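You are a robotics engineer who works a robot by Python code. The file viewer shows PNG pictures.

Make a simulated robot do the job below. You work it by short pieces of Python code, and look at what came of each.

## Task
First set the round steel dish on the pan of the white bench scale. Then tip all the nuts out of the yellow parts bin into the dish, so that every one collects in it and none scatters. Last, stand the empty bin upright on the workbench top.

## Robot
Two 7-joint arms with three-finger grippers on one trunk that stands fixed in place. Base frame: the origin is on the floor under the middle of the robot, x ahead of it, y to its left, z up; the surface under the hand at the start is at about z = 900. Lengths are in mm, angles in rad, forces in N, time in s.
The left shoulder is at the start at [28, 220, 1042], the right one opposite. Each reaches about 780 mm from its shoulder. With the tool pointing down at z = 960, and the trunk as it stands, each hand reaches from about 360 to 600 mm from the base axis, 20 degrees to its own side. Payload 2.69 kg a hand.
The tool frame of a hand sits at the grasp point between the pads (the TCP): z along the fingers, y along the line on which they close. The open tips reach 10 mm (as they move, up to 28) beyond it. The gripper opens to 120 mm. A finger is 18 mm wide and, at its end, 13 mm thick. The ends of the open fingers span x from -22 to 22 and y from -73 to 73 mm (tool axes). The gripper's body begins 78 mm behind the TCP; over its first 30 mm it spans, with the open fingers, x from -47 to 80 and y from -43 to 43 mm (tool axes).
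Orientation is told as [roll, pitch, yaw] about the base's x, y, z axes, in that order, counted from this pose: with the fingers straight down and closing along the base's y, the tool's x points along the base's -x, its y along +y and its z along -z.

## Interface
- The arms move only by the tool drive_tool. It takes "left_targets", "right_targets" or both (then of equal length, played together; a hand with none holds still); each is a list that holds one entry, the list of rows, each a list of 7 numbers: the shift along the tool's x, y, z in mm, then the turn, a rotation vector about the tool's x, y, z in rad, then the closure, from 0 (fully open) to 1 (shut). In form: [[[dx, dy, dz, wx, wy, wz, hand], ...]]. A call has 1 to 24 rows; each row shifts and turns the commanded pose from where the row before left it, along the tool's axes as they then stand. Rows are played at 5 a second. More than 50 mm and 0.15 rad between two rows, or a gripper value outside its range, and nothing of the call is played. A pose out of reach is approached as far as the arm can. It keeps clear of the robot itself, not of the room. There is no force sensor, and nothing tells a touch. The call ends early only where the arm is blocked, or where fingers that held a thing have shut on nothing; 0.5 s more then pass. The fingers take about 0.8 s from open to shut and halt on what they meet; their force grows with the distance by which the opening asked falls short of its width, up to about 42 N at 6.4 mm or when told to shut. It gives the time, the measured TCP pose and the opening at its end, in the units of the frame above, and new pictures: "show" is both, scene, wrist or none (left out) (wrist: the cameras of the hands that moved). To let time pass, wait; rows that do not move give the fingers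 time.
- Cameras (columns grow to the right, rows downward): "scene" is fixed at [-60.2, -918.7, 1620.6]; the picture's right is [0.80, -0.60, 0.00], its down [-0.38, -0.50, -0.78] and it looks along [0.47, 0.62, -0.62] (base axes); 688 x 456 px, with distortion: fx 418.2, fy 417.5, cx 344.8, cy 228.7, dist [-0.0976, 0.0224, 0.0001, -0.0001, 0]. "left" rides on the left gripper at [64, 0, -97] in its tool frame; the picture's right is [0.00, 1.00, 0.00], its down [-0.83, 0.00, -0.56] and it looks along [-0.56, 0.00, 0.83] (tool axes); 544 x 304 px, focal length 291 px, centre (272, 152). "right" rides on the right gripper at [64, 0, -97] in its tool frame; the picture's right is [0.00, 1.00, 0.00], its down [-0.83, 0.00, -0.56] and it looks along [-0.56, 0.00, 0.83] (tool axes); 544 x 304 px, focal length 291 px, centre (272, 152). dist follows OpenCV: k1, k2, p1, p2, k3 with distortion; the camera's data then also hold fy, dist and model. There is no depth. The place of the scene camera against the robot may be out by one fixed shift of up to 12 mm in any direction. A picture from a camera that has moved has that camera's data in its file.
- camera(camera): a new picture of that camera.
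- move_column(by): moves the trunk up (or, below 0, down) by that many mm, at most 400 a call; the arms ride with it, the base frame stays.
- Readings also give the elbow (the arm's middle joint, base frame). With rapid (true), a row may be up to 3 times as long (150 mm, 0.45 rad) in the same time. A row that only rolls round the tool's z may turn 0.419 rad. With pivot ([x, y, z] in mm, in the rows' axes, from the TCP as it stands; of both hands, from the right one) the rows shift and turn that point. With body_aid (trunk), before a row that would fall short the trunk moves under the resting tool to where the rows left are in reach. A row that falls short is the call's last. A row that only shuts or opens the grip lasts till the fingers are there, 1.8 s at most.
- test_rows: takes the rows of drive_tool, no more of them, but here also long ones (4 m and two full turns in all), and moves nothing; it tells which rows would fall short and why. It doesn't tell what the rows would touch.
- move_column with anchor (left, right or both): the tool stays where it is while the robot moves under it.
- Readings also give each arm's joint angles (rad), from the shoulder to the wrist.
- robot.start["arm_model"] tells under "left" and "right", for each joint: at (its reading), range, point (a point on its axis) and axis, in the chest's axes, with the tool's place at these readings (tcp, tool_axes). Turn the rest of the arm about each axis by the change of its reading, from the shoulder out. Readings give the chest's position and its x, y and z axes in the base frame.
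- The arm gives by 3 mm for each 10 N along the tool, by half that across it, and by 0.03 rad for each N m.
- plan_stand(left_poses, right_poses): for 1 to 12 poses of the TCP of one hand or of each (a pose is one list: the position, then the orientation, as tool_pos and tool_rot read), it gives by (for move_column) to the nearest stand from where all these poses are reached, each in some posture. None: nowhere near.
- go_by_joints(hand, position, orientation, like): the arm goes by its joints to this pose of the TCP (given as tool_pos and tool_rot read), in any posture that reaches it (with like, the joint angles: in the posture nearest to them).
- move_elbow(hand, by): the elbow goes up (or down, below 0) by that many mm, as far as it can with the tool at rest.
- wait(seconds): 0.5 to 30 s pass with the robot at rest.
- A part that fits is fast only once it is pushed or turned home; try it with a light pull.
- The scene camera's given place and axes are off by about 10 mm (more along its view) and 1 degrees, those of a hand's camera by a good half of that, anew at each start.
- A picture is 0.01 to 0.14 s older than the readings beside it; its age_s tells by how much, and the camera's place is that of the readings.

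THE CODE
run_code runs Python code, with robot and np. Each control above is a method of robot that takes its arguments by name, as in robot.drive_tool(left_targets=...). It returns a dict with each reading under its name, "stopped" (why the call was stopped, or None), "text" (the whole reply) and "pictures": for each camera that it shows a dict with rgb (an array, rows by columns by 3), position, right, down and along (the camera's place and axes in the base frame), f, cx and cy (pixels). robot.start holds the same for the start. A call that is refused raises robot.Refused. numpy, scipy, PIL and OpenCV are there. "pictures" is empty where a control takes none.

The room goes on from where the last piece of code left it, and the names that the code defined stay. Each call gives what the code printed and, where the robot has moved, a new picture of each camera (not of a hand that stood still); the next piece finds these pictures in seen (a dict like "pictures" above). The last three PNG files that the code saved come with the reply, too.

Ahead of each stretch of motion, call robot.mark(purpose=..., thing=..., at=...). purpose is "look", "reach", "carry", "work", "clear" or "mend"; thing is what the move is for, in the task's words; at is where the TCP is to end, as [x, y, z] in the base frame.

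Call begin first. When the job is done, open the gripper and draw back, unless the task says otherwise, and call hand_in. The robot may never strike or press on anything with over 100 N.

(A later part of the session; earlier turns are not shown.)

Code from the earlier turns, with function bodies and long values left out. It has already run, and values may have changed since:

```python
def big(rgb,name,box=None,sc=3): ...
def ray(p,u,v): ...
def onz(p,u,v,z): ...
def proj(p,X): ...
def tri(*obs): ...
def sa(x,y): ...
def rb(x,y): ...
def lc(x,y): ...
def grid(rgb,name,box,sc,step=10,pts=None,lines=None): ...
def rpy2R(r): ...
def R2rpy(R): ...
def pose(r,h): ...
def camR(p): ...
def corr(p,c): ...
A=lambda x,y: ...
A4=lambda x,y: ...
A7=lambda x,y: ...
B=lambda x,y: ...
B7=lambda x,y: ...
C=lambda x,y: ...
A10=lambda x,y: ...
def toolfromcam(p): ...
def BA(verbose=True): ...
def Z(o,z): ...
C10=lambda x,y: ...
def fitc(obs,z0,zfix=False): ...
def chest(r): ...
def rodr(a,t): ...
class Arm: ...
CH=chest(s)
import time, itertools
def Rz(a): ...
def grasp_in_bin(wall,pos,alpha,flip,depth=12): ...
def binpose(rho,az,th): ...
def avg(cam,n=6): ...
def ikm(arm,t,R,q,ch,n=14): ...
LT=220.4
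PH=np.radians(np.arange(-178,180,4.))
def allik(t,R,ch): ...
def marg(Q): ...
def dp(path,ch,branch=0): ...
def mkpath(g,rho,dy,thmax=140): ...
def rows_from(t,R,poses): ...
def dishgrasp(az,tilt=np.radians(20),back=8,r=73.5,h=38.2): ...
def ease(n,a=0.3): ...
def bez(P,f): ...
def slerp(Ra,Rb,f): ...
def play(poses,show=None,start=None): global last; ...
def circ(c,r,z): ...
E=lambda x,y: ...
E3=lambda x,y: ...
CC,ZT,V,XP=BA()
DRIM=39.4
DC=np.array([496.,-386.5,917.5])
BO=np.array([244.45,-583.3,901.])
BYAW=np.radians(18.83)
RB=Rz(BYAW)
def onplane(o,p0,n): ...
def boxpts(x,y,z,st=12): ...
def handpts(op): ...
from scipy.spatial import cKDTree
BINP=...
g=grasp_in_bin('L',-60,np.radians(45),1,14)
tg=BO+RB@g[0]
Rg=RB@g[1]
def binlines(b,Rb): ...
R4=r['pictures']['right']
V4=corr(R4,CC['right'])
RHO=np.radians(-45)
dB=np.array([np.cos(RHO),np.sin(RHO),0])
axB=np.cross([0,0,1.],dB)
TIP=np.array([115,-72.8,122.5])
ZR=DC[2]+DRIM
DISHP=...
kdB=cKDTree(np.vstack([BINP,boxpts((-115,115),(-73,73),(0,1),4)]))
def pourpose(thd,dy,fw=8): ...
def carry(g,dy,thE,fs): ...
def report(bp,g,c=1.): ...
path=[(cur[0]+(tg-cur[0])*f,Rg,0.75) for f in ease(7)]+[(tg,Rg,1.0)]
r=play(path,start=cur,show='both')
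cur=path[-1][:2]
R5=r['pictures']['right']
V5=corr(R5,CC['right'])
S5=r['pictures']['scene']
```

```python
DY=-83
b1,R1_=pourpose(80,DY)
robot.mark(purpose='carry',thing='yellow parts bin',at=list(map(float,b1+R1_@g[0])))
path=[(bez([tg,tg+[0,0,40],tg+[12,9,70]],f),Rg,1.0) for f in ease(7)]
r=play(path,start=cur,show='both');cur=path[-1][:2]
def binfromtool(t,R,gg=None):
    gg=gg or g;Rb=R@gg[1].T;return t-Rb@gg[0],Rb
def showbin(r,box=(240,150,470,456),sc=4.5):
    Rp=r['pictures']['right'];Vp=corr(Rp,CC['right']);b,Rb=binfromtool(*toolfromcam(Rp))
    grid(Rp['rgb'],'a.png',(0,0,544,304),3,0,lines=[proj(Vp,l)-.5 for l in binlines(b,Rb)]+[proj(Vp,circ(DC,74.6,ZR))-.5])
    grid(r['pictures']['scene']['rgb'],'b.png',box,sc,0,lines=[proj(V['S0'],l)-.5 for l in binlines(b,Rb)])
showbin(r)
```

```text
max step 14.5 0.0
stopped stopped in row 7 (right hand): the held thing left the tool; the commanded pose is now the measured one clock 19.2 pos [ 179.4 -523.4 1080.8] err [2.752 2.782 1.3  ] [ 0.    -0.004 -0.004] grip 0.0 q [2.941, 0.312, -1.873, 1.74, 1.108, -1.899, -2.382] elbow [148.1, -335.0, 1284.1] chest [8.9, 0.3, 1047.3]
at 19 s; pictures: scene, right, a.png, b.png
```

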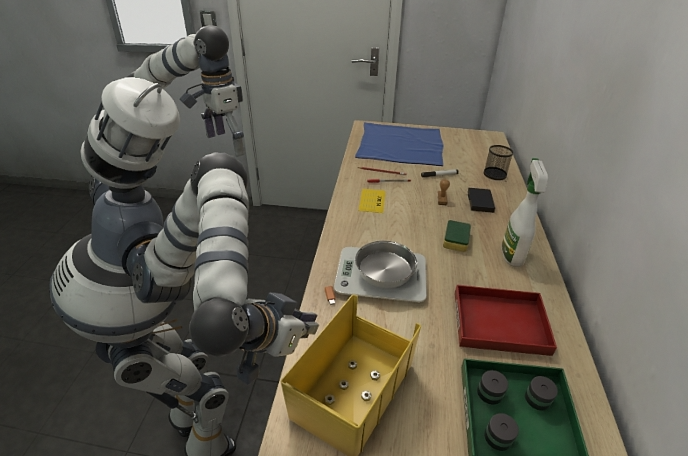

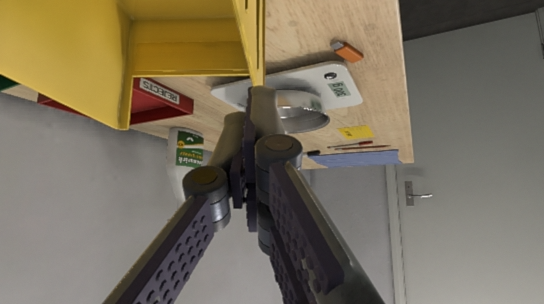

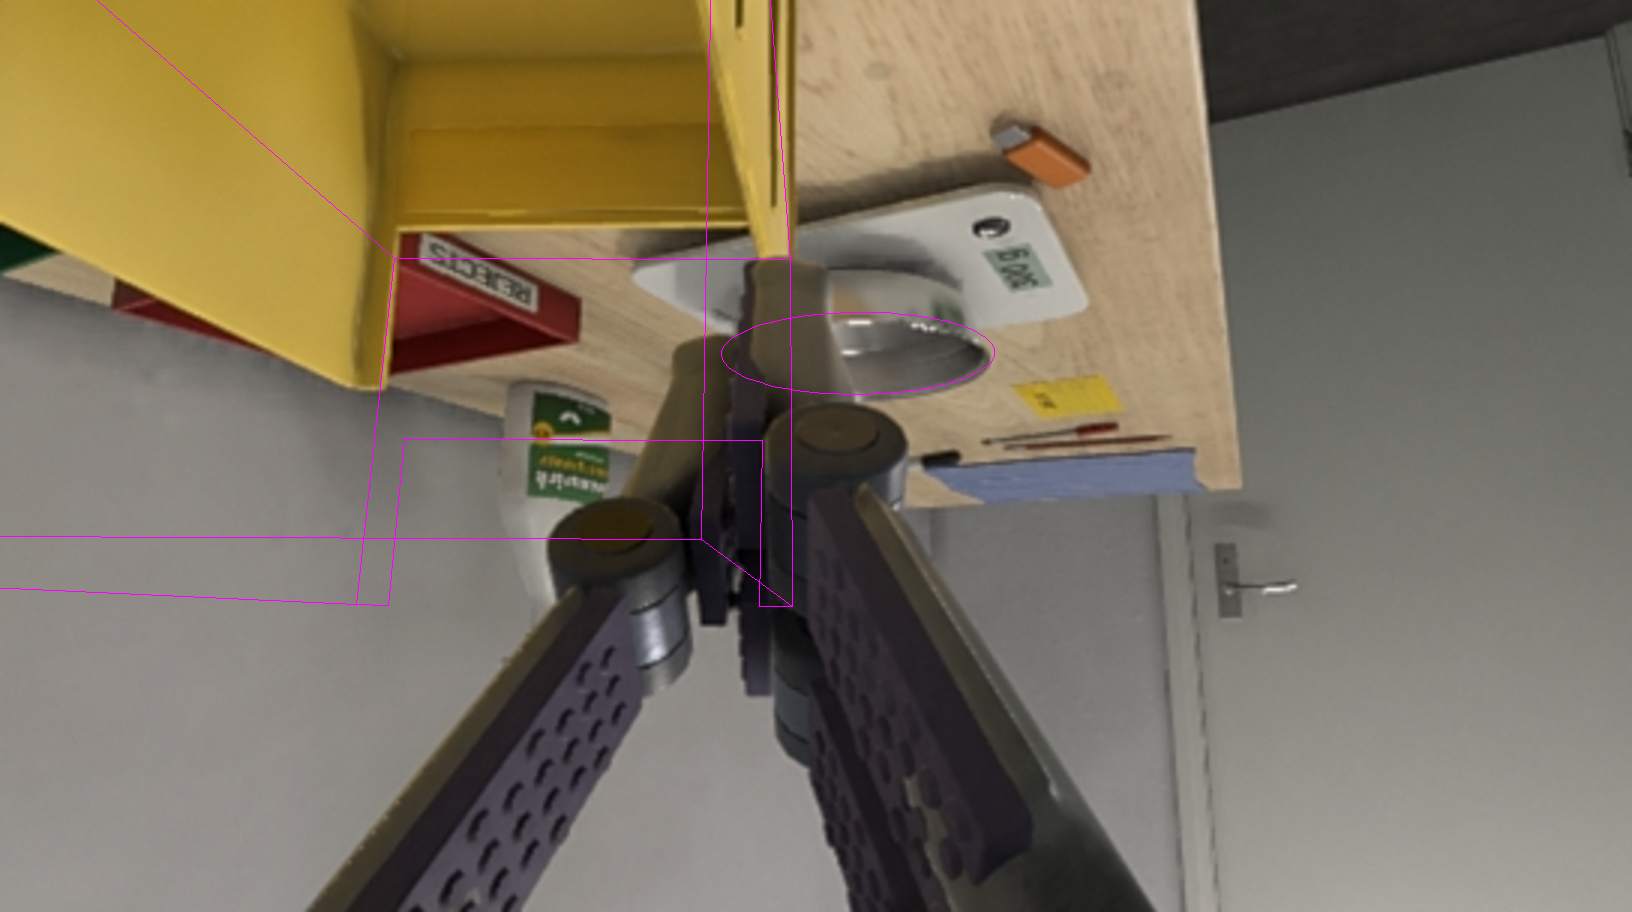

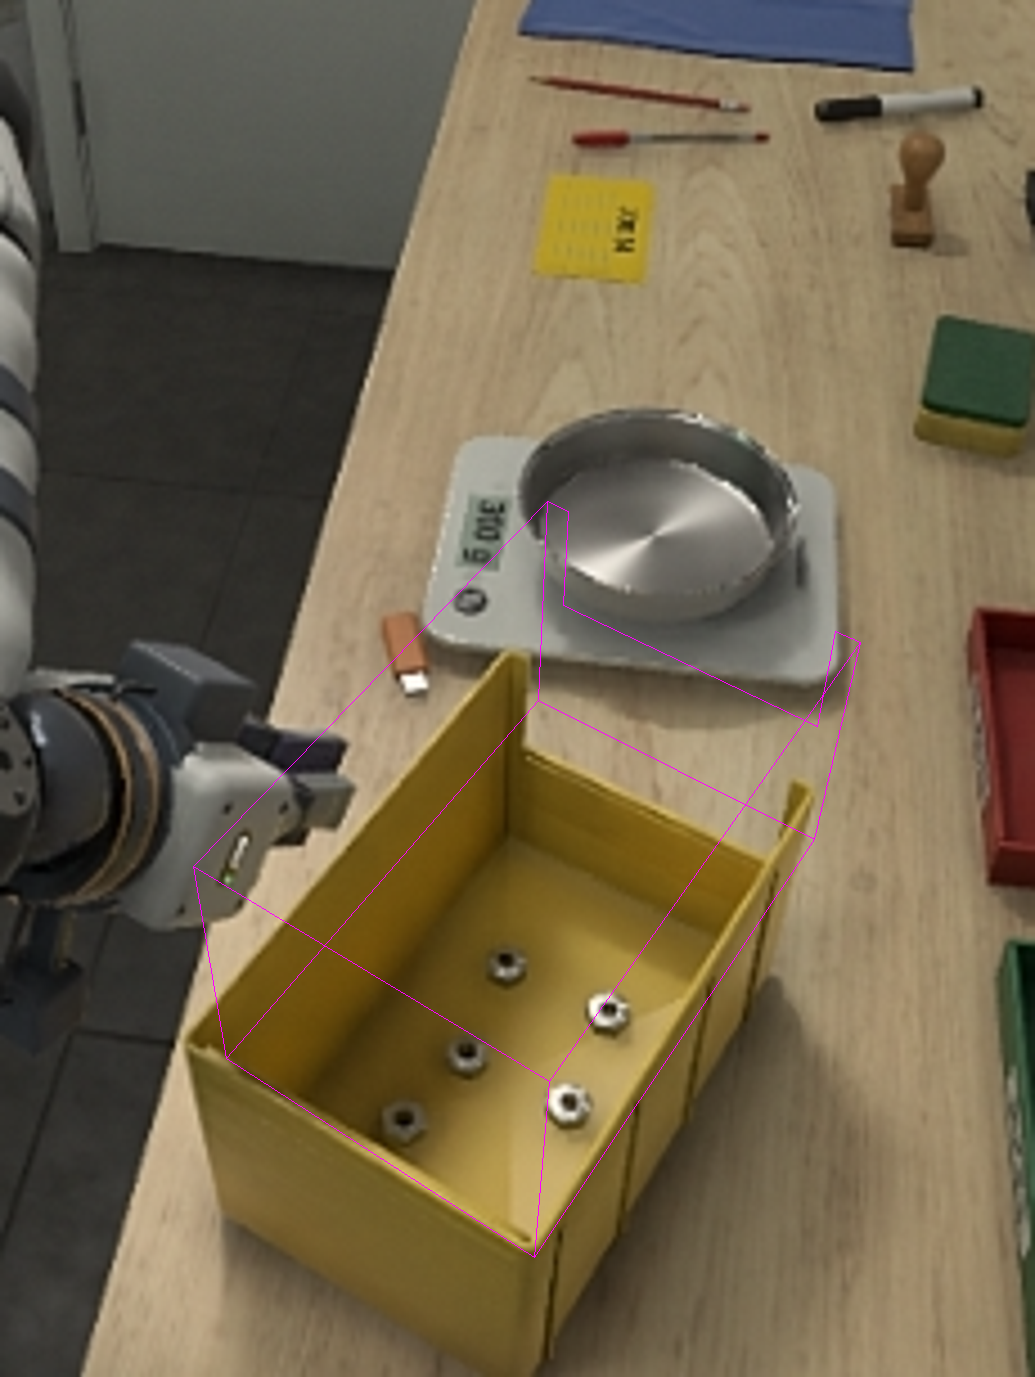

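```python
print(r['text'])
R6=r['pictures']['right'];V['R6']=corr(R6,CC['right']);S6=avg('scene',4)
grid(S6['rgb'],'a.png',(275,285,435,456),7,0)
grid(np.clip(R5['rgb']*2.2,0,255),'b.png',(190,60,320,260),6,0)
grid(np.clip(R6['rgb']*2.0,0,255),'c.png',(190,0,320,260),5,0)
```

```text
clock: 19.2
left_tool_pos: [277.2, -46.1, 1203.2]
left_tool_rot: [0.0, -0.002, 0.0]
left_grip_width: 120.3
left_joint angles: [2.962, -0.11, 1.34, 0.902, -0.469, -1.976, 1.121]
left_elbow: [159.7, 161.4, 1293.1]
right_tool_pos: [179.4, -523.4, 1080.8]
right_tool_rot: [-0.001, -0.789, 0.325]
right_grip_width: 0.0
right_joint angles: [2.941, 0.312, -1.873, 1.74, 1.108, -1.899, -2.382]
right_elbow: [148.1, -335.0, 1284.1]
right joints allow a turn about the tool's z of: [5.411, -0.524]
trunk travel left (down, up): [-404.0, 34.0]
chest position: [8.9, 0.3, 1047.3]
chest axes: [[0.9593, 0.0, -0.2823], [0.0, 1.0, 0.0], [0.2823, 0.0, 0.9593]]
stopped in row 7 (right hand): the held thing left the tool; the commanded pose is now the measured one
at 19 s; pictures: a.png, b.png, c.png
```

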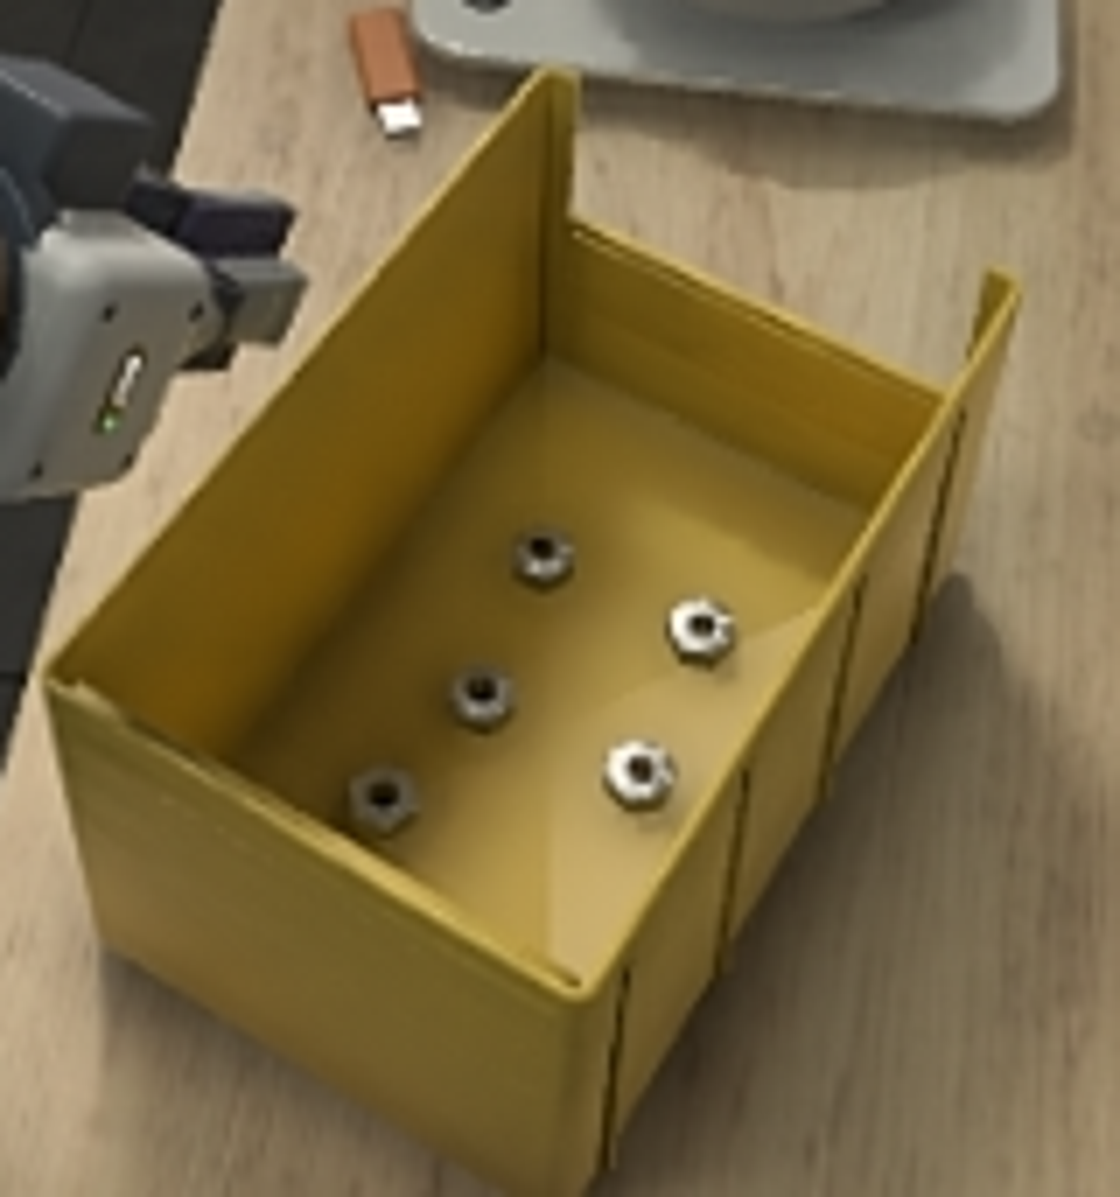

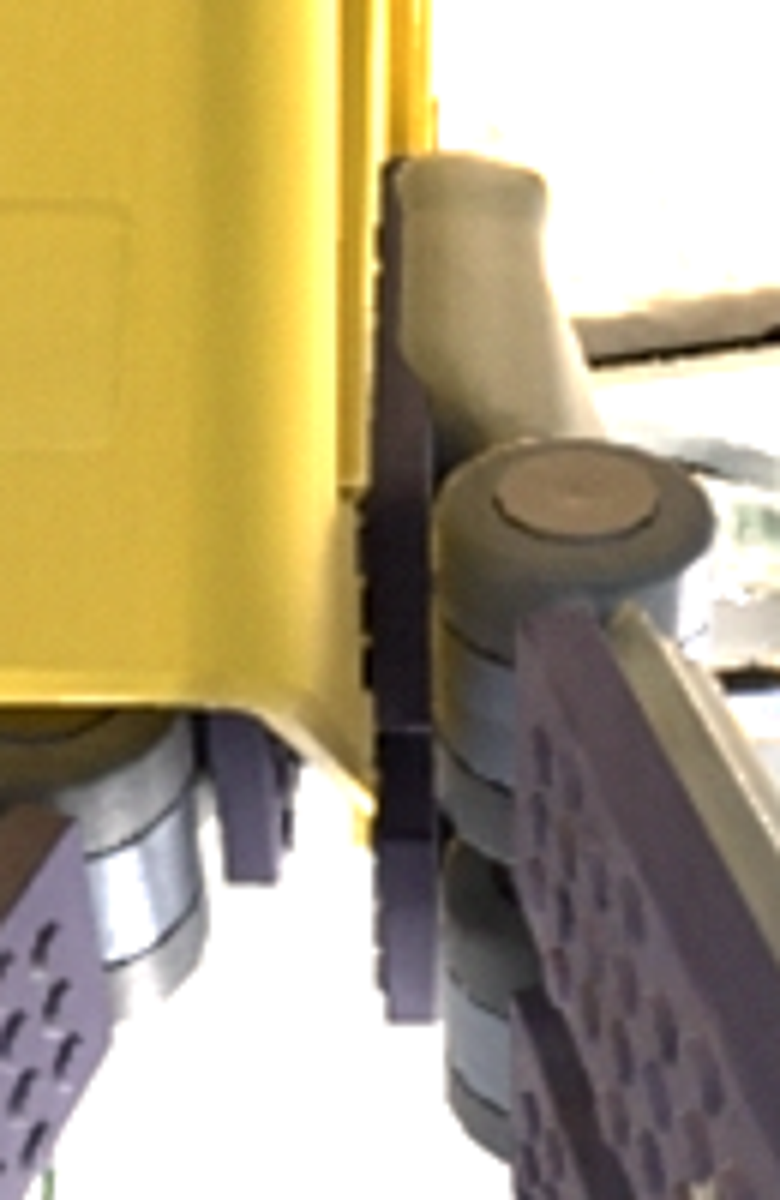

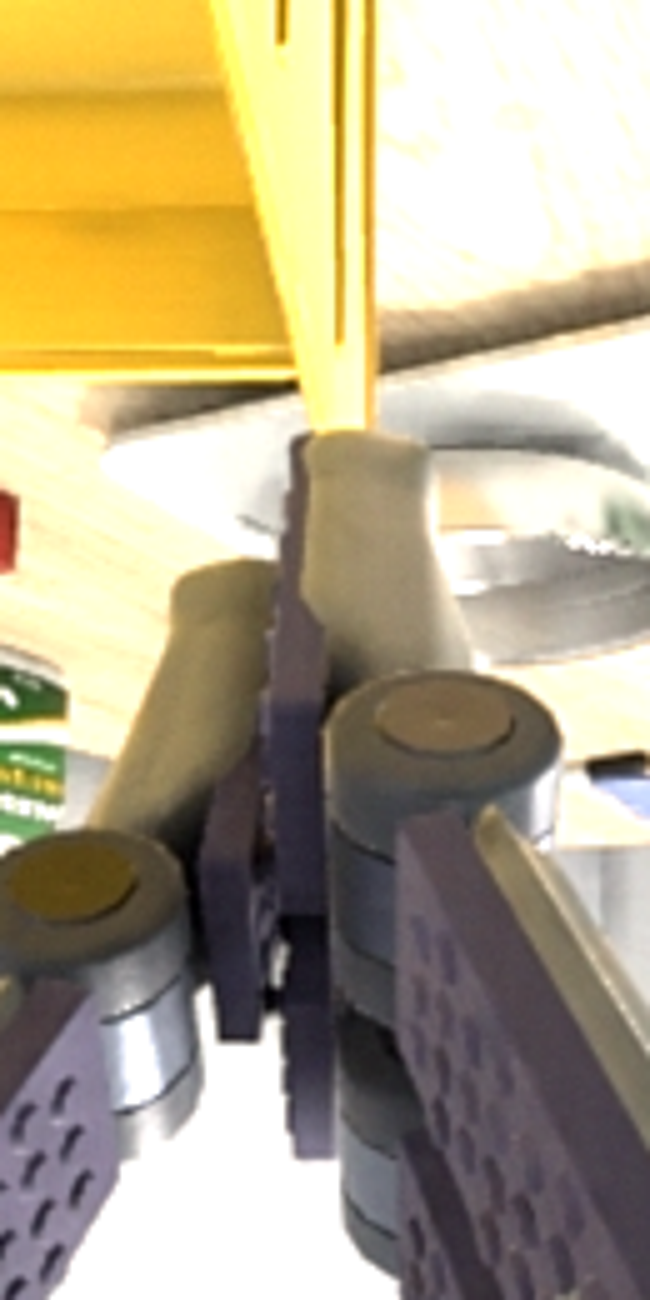

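```python
cur=pose(r,'right')
cs={n:Z(o,1023.5) for n,o in dict(BL=A7(43,675),BR=A7(579,1003),FL=A7(545,66),FR=A7(1023,284)).items()};print(cs)
BO_old,RB_old=BO.copy(),RB.copy()
ex=cs['FL']+cs['FR']-cs['BL']-cs['BR'];BYAW=np.arctan2(ex[1],ex[0]);RB=Rz(BYAW);BO=np.mean(list(cs.values()),0);BO[2]=901;print(BO,np.degrees(BYAW))
for o,o2 in zip([A7(552,545),A7(705,627),A7(487,680),A7(630,758),A7(395,773)],[A7(543,551),A7(701,626),A7(481,692),A7(640,769),A7(384,796)]): print(RB_old.T@(Z(o,912)-BO_old),RB.T@(Z(o2,912)-BO))
V['R4']=V4;V['R5']=V5
for z in [104,107,110]:
    print(z,[(RB.T@(Z(o,901+z)-BO)).round(1) for o in [('R6',246.2,9),('R6',258,69)]],[(RB_old.T@(Z(o,901+z)-BO_old)).round(1) for o in [('R5',248.3,141.7),B7(1155,340),('R4',261,31)]])
grid(R6['rgb'],'a.png',(0,0,330,160),5,0,lines=[proj(V['R6'],l)-.5 for l in binlines(BO,RB)])
grid(S6['rgb'],'b.png',(340,310,435,456),8,0,pts=proj(V['S0'],[BO+RB@np.array([x,-73,z]) for x in (-87,-29,29,87) for z in (0,107)])-.5)
```

```text
{'BL': array([ 107.988, -557.526, 1023.5  ]), 'BR': array([ 158.429, -693.861, 1023.5  ]), 'FL': array([ 322.129, -473.905, 1023.5  ]), 'FR': array([ 374.722, -611.379, 1023.5  ])}
[ 240.817 -584.168  901.   ] 21.101301908320732
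[42.512 29.132 11.   ] [44.229 28.076 11.   ]
[ 43.937 -20.94   11.   ] [ 46.467 -22.057  11.   ]
[-4.355 20.101 11.   ] [-3.908 19.197 11.   ]
[ -2.461 -24.994  11.   ] [ -1.189 -29.277  11.   ]
[-41.797  24.647  11.   ] [-44.341  24.576  11.   ]
104 [array([-29.3,  72.6, 104. ]), array([ 33.7,  72.6, 104. ])] [array([-72.7,  73.2, 104. ]), array([ 77.6,  72.1, 104. ]), array([-28.3,  73.6, 104. ])]
107 [array([-33.2,  73.2, 107. ]), array([ 27.7,  73.2, 107. ])] [array([-86. ,  74.4, 107. ]), array([ 77.2,  73.3, 107. ]), array([-32.9,  73.8, 107. ])]
110 [array([-37.2,  73.8, 110. ]), array([ 21.8,  73.8, 110. ])] [array([-99.2,  75.7, 110. ]), array([ 76.8,  74.6, 110. ]), array([-37.4,  74.1, 110. ])]
at 19 s; pictures: a.png, b.png
```

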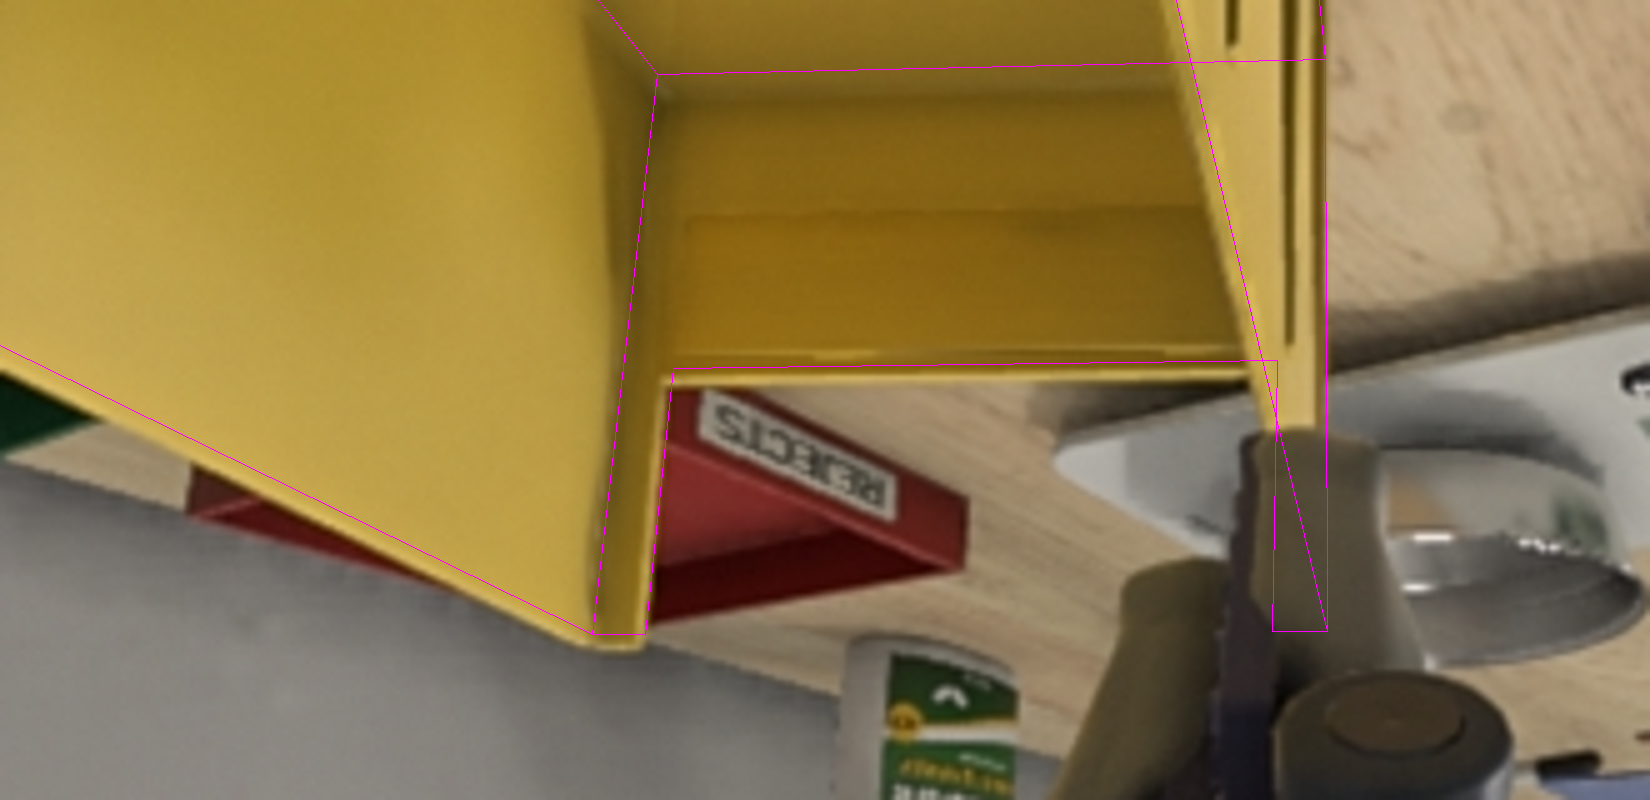

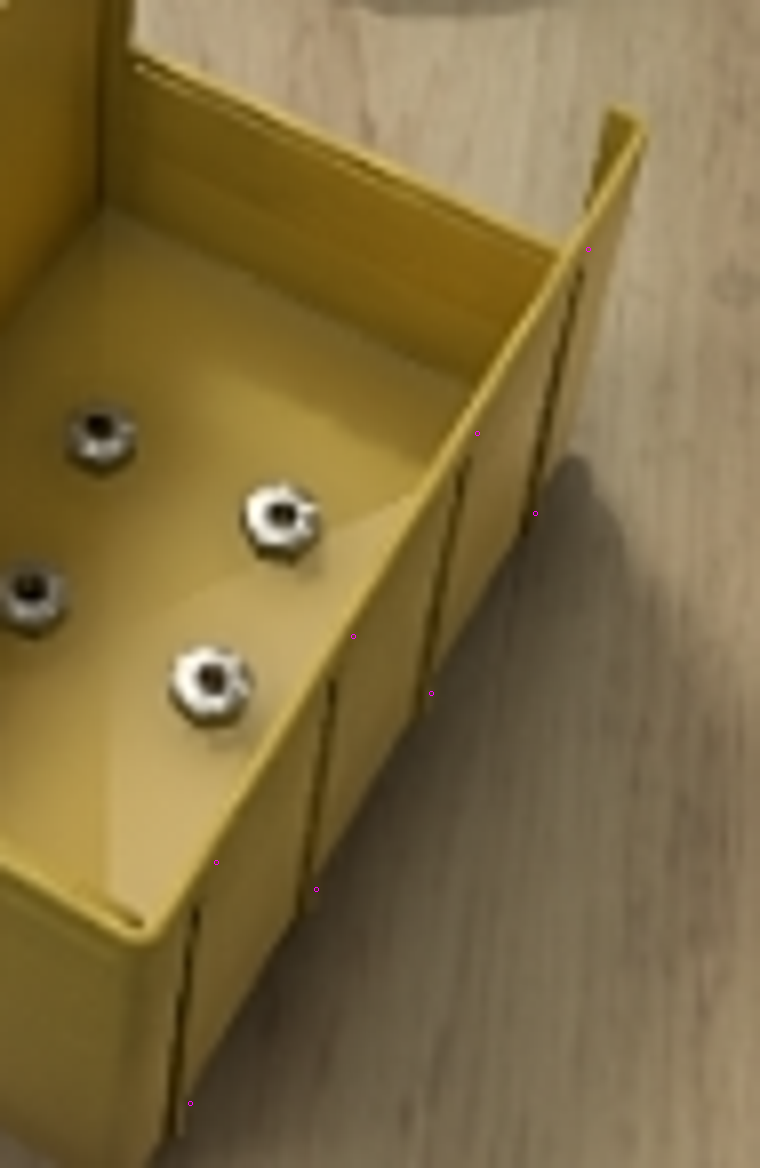

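```python
g=grasp_in_bin('L',-40,np.radians(33),1,34)
for dy in [-70,-78,-85,-92]:
    bp=carry(g,dy,80,np.linspace(0,1,13))+[pourpose(th,dy) for th in [90,100,110,120,130,135,140,145]]
    if dy==-78: report(bp,g)
    tp_=[(b+Rb@g[0],Rb@g[1],1.) for b,Rb in bp]
    print(dy,dp([p[:2] for p in tp_],CH)[0],dp([p[:2] for p in tp_[12:]],CH)[0],robot.test_rows(right_targets=[rows_from(*cur,tp_)])['text'])
```

```text
-70 -9 -9 right hand would fall short: row 9, 10, 16, 17, 18, 19, 20, 21 (row 9: joint 1, 6 at its end (1 is at the shoulder); short by 42.0 mm and 0.209 rad; no clear posture reaches the last pose from here; it does with the tool turned by [0.314, 0.07, -0.419] rad about the base axes; with body_aid the robot looks for a place from which the rows are in reach)
th 0 tcp [ 178. -532.  990.] tip [ 374. -611. 1024.] low 901.0 dish 121.0 hand low 953.0 W [  66. -575. 1174.] 0.26
th 0 tcp [ 184. -527. 1034.] tip [ 381. -606. 1068.] low 945.0 dish 113.0 hand low 998.0 W [  72. -570. 1218.] 0.19
th 4 tcp [ 198. -518. 1071.] tip [ 391. -609. 1090.] low 968.0 dish 103.0 hand low 1035.0 W [  95. -560. 1261.] 0.17
th 10 tcp [ 217. -505. 1102.] tip [ 400. -616. 1098.] low 978.0 dish 95.0 hand low 1067.0 W [ 128. -548. 1299.] 0.14
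th 17 tcp [ 242. -489. 1128.] tip [ 408. -621. 1099.] low 981.0 dish 86.0 hand low 1094.0 W [ 166. -536. 1329.] 0.11
th 24 tcp [ 270. -471. 1148.] tip [ 413. -621. 1093.] low 981.0 dish 78.0 hand low 1115.0 W [ 205. -525. 1352.] 0.07
th 31 tcp [ 302. -451. 1164.] tip [ 415. -613. 1082.] low 978.0 dish 73.0 hand low 1131.0 W [ 243. -517. 1366.] 0.03
th 39 tcp [ 336. -429. 1175.] tip [ 417. -596. 1068.] low 973.0 dish 61.0 hand low 1143.0 W [ 278. -509. 1372.] 0.01
th 47 tcp [ 371. -407. 1183.] tip [ 421. -569. 1052.] low 968.0 dish 42.0 hand low 1151.0 W [ 308. -503. 1372.] 0.02
th 55 tcp [ 406. -385. 1188.] tip [ 430. -532. 1034.] low 964.0 dish 15.0 hand low 1155.0 W [ 333. -496. 1364.] 0.11
th 63 tcp [ 440. -363. 1190.] tip [ 445. -489. 1017.] low 961.0 dish 17.0 hand low 1157.0 W [ 352. -488. 1349.] 0.25
th 72 tcp [ 472. -343. 1190.] tip [ 467. -442. 1000.] low 961.0 dish 10.0 hand low 1158.0 W [ 369. -479. 1329.] 0.39
th 80 tcp [ 501. -324. 1188.] tip [ 494. -394.  986.] low 964.0 dish 14.0 hand low 1158.0 W [ 384. -470. 1304.] 0.55
th 90 tcp [ 494. -359. 1182.] tip [ 494. -394.  971.] low 971.0 dish 14.0 hand low 1154.0 W [ 373. -523. 1267.] 0.59
th 100 tcp [ 486. -396. 1172.] tip [ 494. -394.  957.] low 957.0 dish 14.0 hand low 1128.0 W [ 363. -571. 1223.] 0.62
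th 110 tcp [ 478. -432. 1162.] tip [ 494. -394.  951.] low 951.0 dish 22.0 hand low 1104.0 W [ 354. -613. 1178.] 0.61
th 120 tcp [ 471. -467. 1151.] tip [ 494. -394.  951.] low 951.0 dish 23.0 hand low 1065.0 W [ 346. -648. 1132.] 0.53
th 130 tcp [ 464. -500. 1135.] tip [ 494. -394.  951.] low 951.0 dish 23.0 hand low 1009.0 W [ 341. -675. 1081.] 0.41
th 135 tcp [ 461. -516. 1124.] tip [ 494. -394.  951.] low 951.0 dish 23.0 hand low 980.0 W [ 339. -685. 1054.] 0.33
th 140 tcp [ 458. -530. 1113.] tip [ 494. -394.  951.] low 951.0 dish 23.0 hand low 951.0 W [ 337. -692. 1026.] None
th 145 tcp [ 455. -543. 1100.] tip [ 494. -394.  951.] low 951.0 dish 21.0 hand low 922.0 W [ 336. -697.  997.] None
-78 -9 -9 right hand would fall short: row 20, 21 (row 20: the arm is stretched; short by 10.0 mm and 0.035 rad; the last pose is in reach with the trunk moved by -50.0 mm; with body_aid the robot looks for a place from which the rows are in reach)
-85 0.01676534563859025 0.560393039792173 every row is in reach
-92 0.04035791551644087 0.5608113329979821 every row is in reach
at 19 s; pictures: scene
```

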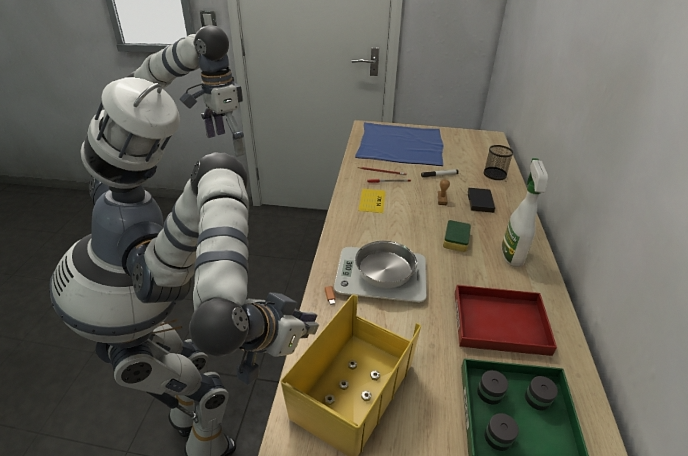

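```python
g=grasp_in_bin('L',-40,np.radians(36),1,32);tg=BO+RB@g[0];Rg=RB@g[1]
robot.mark(purpose='mend',thing='yellow parts bin',at=list(map(float,tg)))
fs=np.array([0.01,0.04,0.09,0.16,0.26,0.39,0.54,0.70,0.84,0.95,1.0])
path=[(bez([cur[0],tg+[0,0,85],tg+[0,0,55],tg],f),slerp(cur[1],Rg,min(1,f*1.6)),0.75) for f in fs]+[(tg,Rg,1.0)]
print([ (p[0]-tg).round() for p in path])
r=play(path,start=cur,show='both');cur=path[-1][:2];R7=r['pictures']['right'];S7=r['pictures']['scene']
if r['stopped'] is None and r['right_grip_width']>1.5:
    path=[(tg+np.array([0,0,20])*f,Rg,1.0) for f in ease(5)]
    r=play(path,start=cur,show='both');cur=path[-1][:2];R8=r['pictures']['right']
    showbin(r)
    grid(np.vstack([R7['rgb'],R8['rgb']]),'c.png',(0,0,544,608),2,0)
```

```text
[array([ 2.,  8., 89.]), array([ 1.,  8., 89.]), array([ 1.,  7., 88.]), array([ 1.,  5., 85.]), array([ 1.,  4., 81.]), array([ 0.,  2., 73.]), array([ 0.,  1., 60.]), array([ 0.,  0., 43.]), array([ 0.,  0., 24.]), array([0., 0., 8.]), array([0., 0., 0.]), array([0., 0., 0.])]
max step 18.3 0.04
stopped None clock 22.4 pos [ 176.5 -535.1  992. ] err [-1.33 -3.05  0.5 ] [-0.004 -0.002 -0.001] grip 3.4 q [2.8, 0.38, -1.752, 1.848, 1.119, -1.693, -2.559] elbow [177.3, -353.1, 1251.7] chest [9.4, 0.0, 1045.5]
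max step 5.5 0.0
stopped None clock 23.8 pos [ 175.7 -534.4 1012.3] err [-2.13 -2.35  0.8 ] [ 0.005  0.004 -0.003] grip 3.4 q [2.824, 0.354, -1.782, 1.806, 1.087, -1.735, -2.505] elbow [174.8, -346.8, 1263.3] chest [9.5, -0.3, 1045.5]
at 24 s; pictures: scene, right, a.png, b.png, c.png
```

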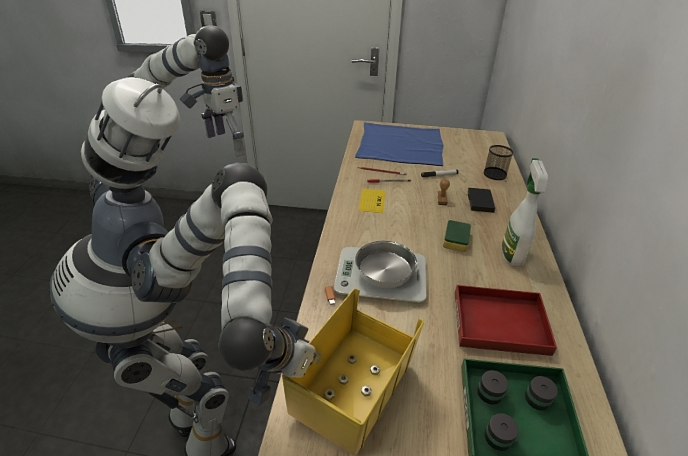

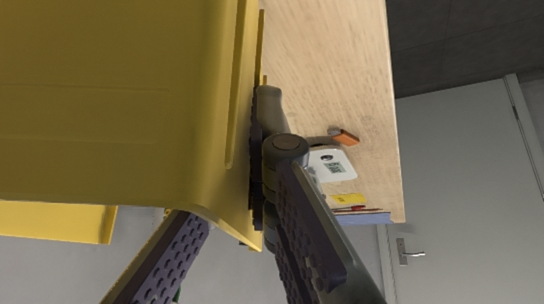

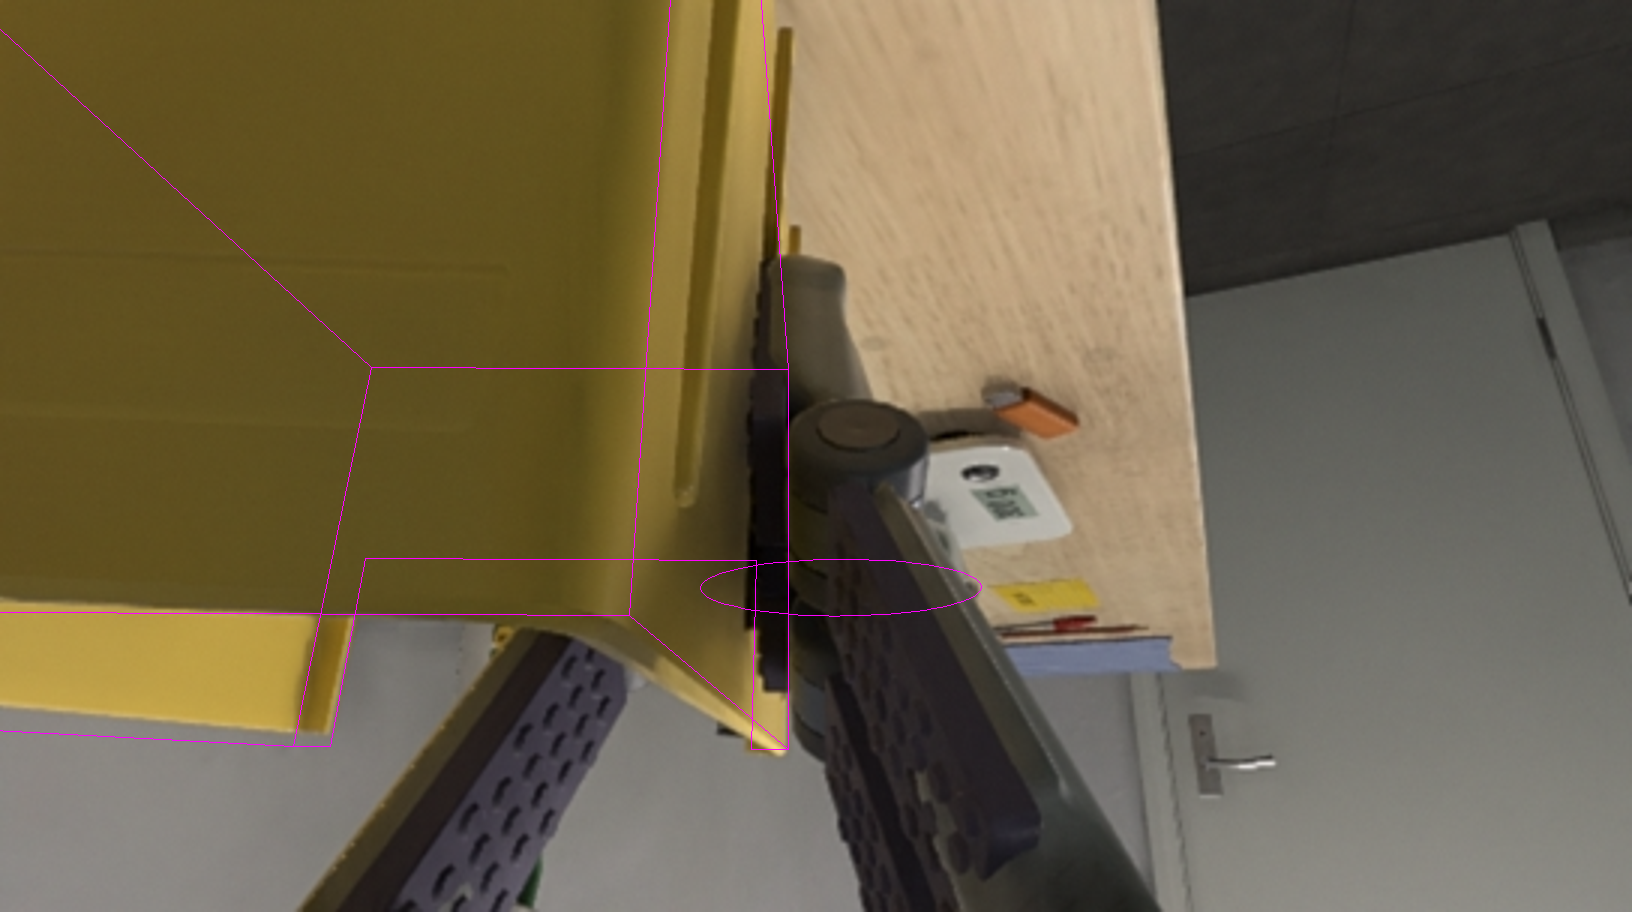

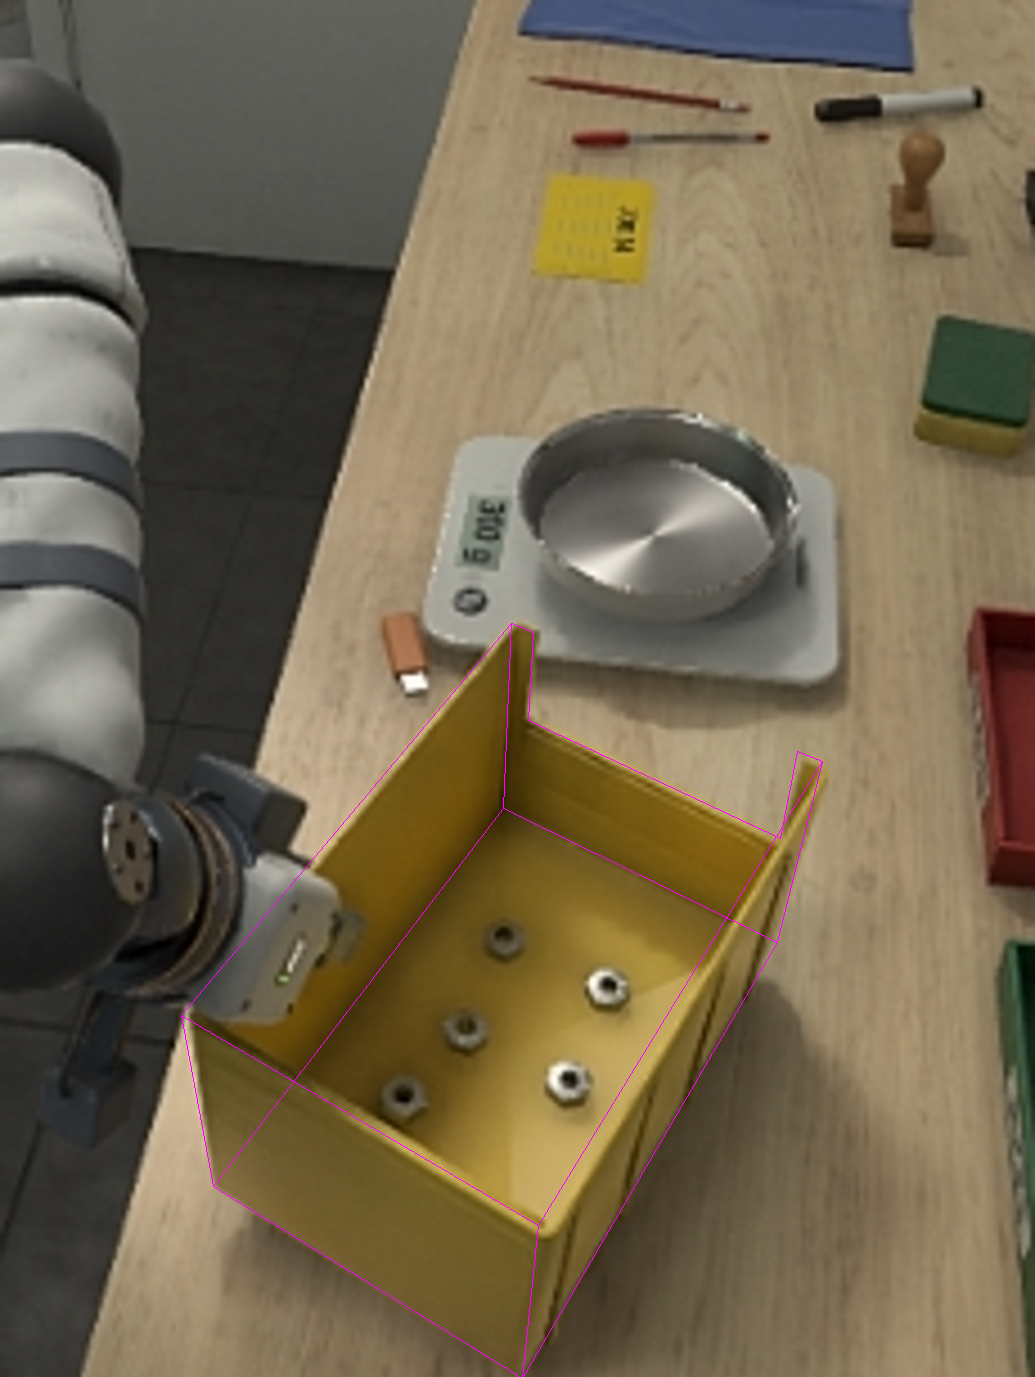

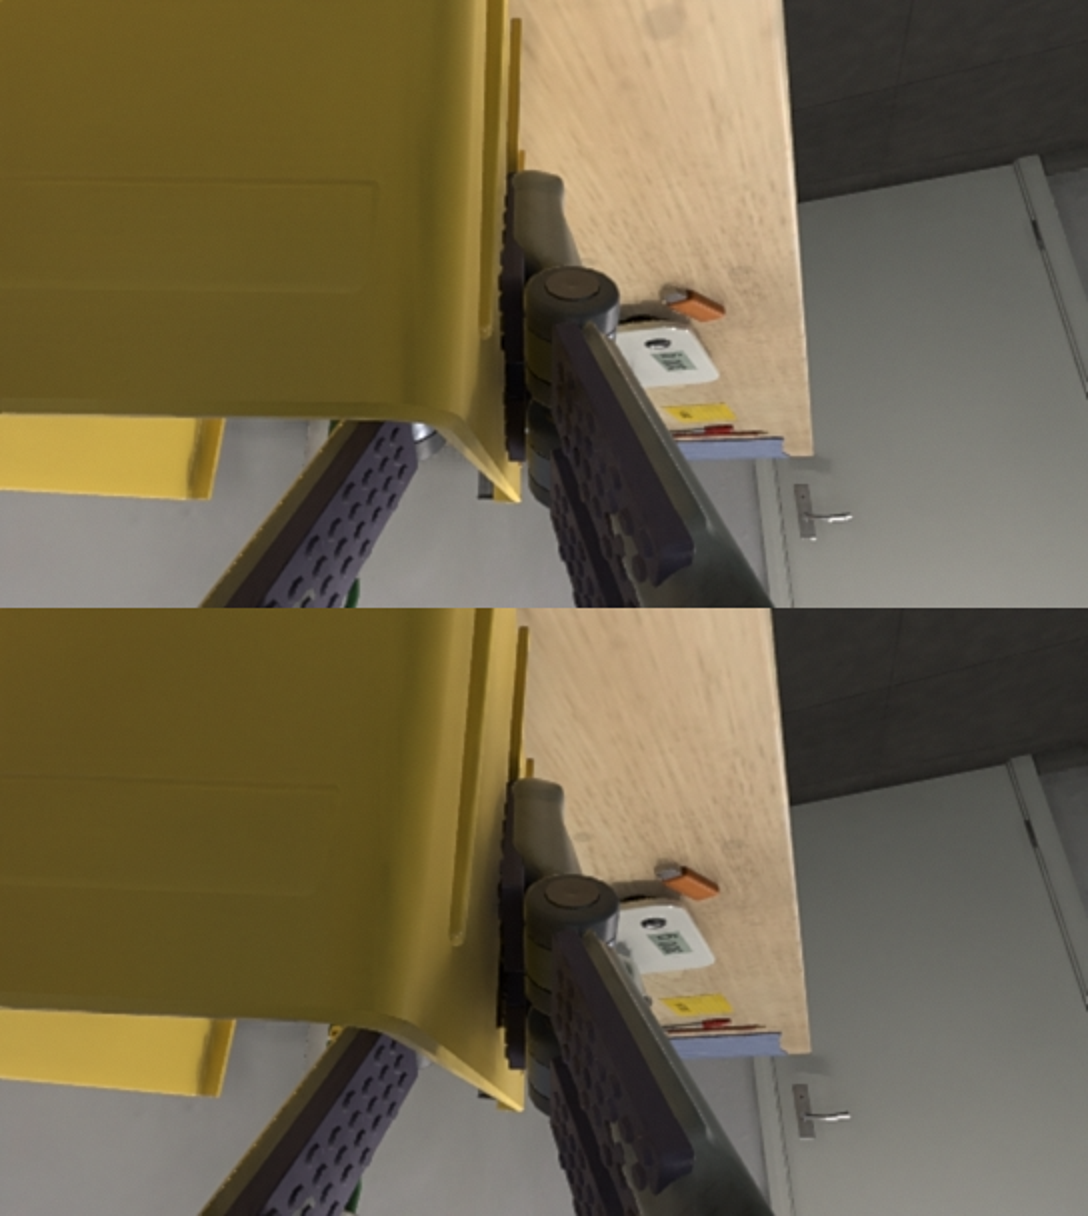

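```python
w=robot.wait(seconds=1.5);print(w['clock'],w['right_grip_width'])
R9=robot.camera(camera='right')['pictures']['right']
grid(np.vstack([R8['rgb'],R9['rgb'],np.clip(128+3*(R9['rgb'].astype(float)-R8['rgb']),0,255)]),'c.png',(0,0,544,912),1.6,0)
```

```text
25.3 3.4
at 25 s; pictures: scene, c.png
```

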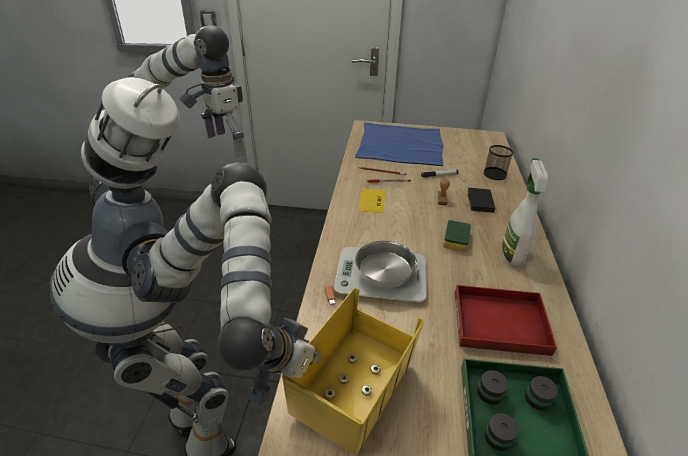

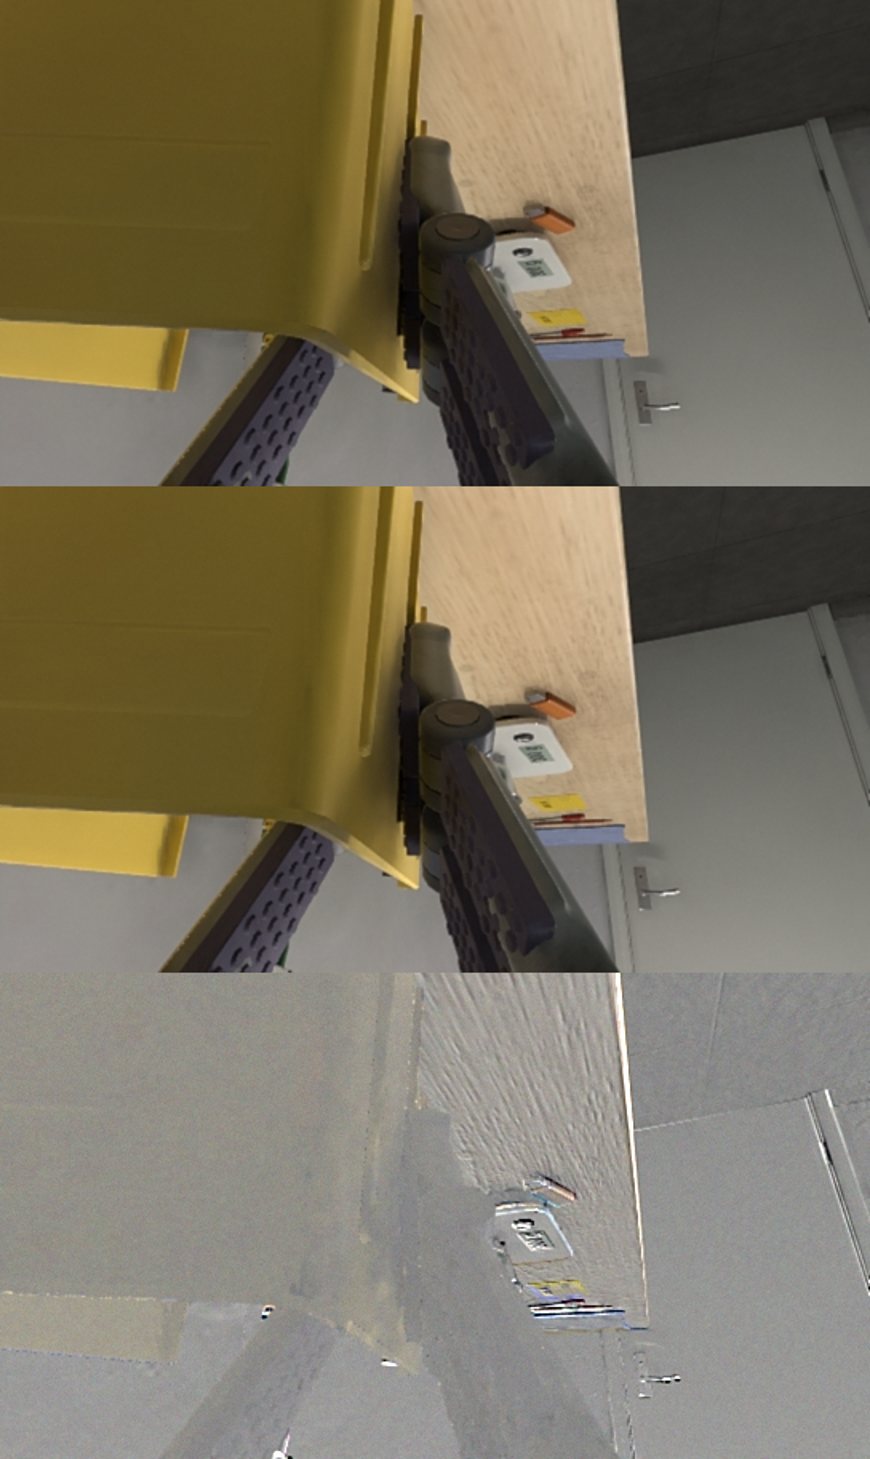

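```python
cur=(cur[0]+np.array([-1.5,-2,0.5]),cur[1])
def carry2(g,dy,thE,fs,t0,up=150,c2=(-110,-70,25),py=1.0,pt=1.15,dz=8):
    b1,R1=pourpose(thE,dy);t1=b1+R1@g[0]+[0,0,dz];out=[]
    for f in fs:
        k=np.clip((f-0.06)/0.94,0,1);ky=1-(1-k)**py;ky=ky*min(1,0.3+k*5)
        Rb=Rz(BYAW+np.radians(dy)*ky)@rodr(axB,np.radians(thE)*k**pt)
        t=bez([t0,t0+[10,10,up],t1+c2,t1],f);out.append((t-Rb@g[0],Rb))
    return out
res=[]
for dy,up,c2,py,pt in itertools.product([-90,-97],[110,150],[(-110,-70,25),(-130,-30,25),(-80,-40,15)],[1,1.5,2],[1.0,1.15,1.35]):
    bp=carry2(g,dy,80,np.linspace(0,1,17),cur[0],up,np.array(c2),py,pt)
    m=dp([(b+Rb@g[0],Rb@g[1]) for b,Rb in bp+[pourpose(th,dy) for th in range(90,141,10)]],CH)[0]
    res.append((round(m,3),dy,up,c2,py,pt,round(min(kdB.query((DISHP-b)@Rb)[0].min() for b,Rb in bp)),round(min((BINP@Rb.T+b)[:,2].min() for b,Rb in bp[3:]))))
for o in sorted([o for o in res if o[6]>=19],key=lambda o:-o[0])[:20]: print(o)
```

```text
at 25 s; pictures: none, as the robot has not moved
```

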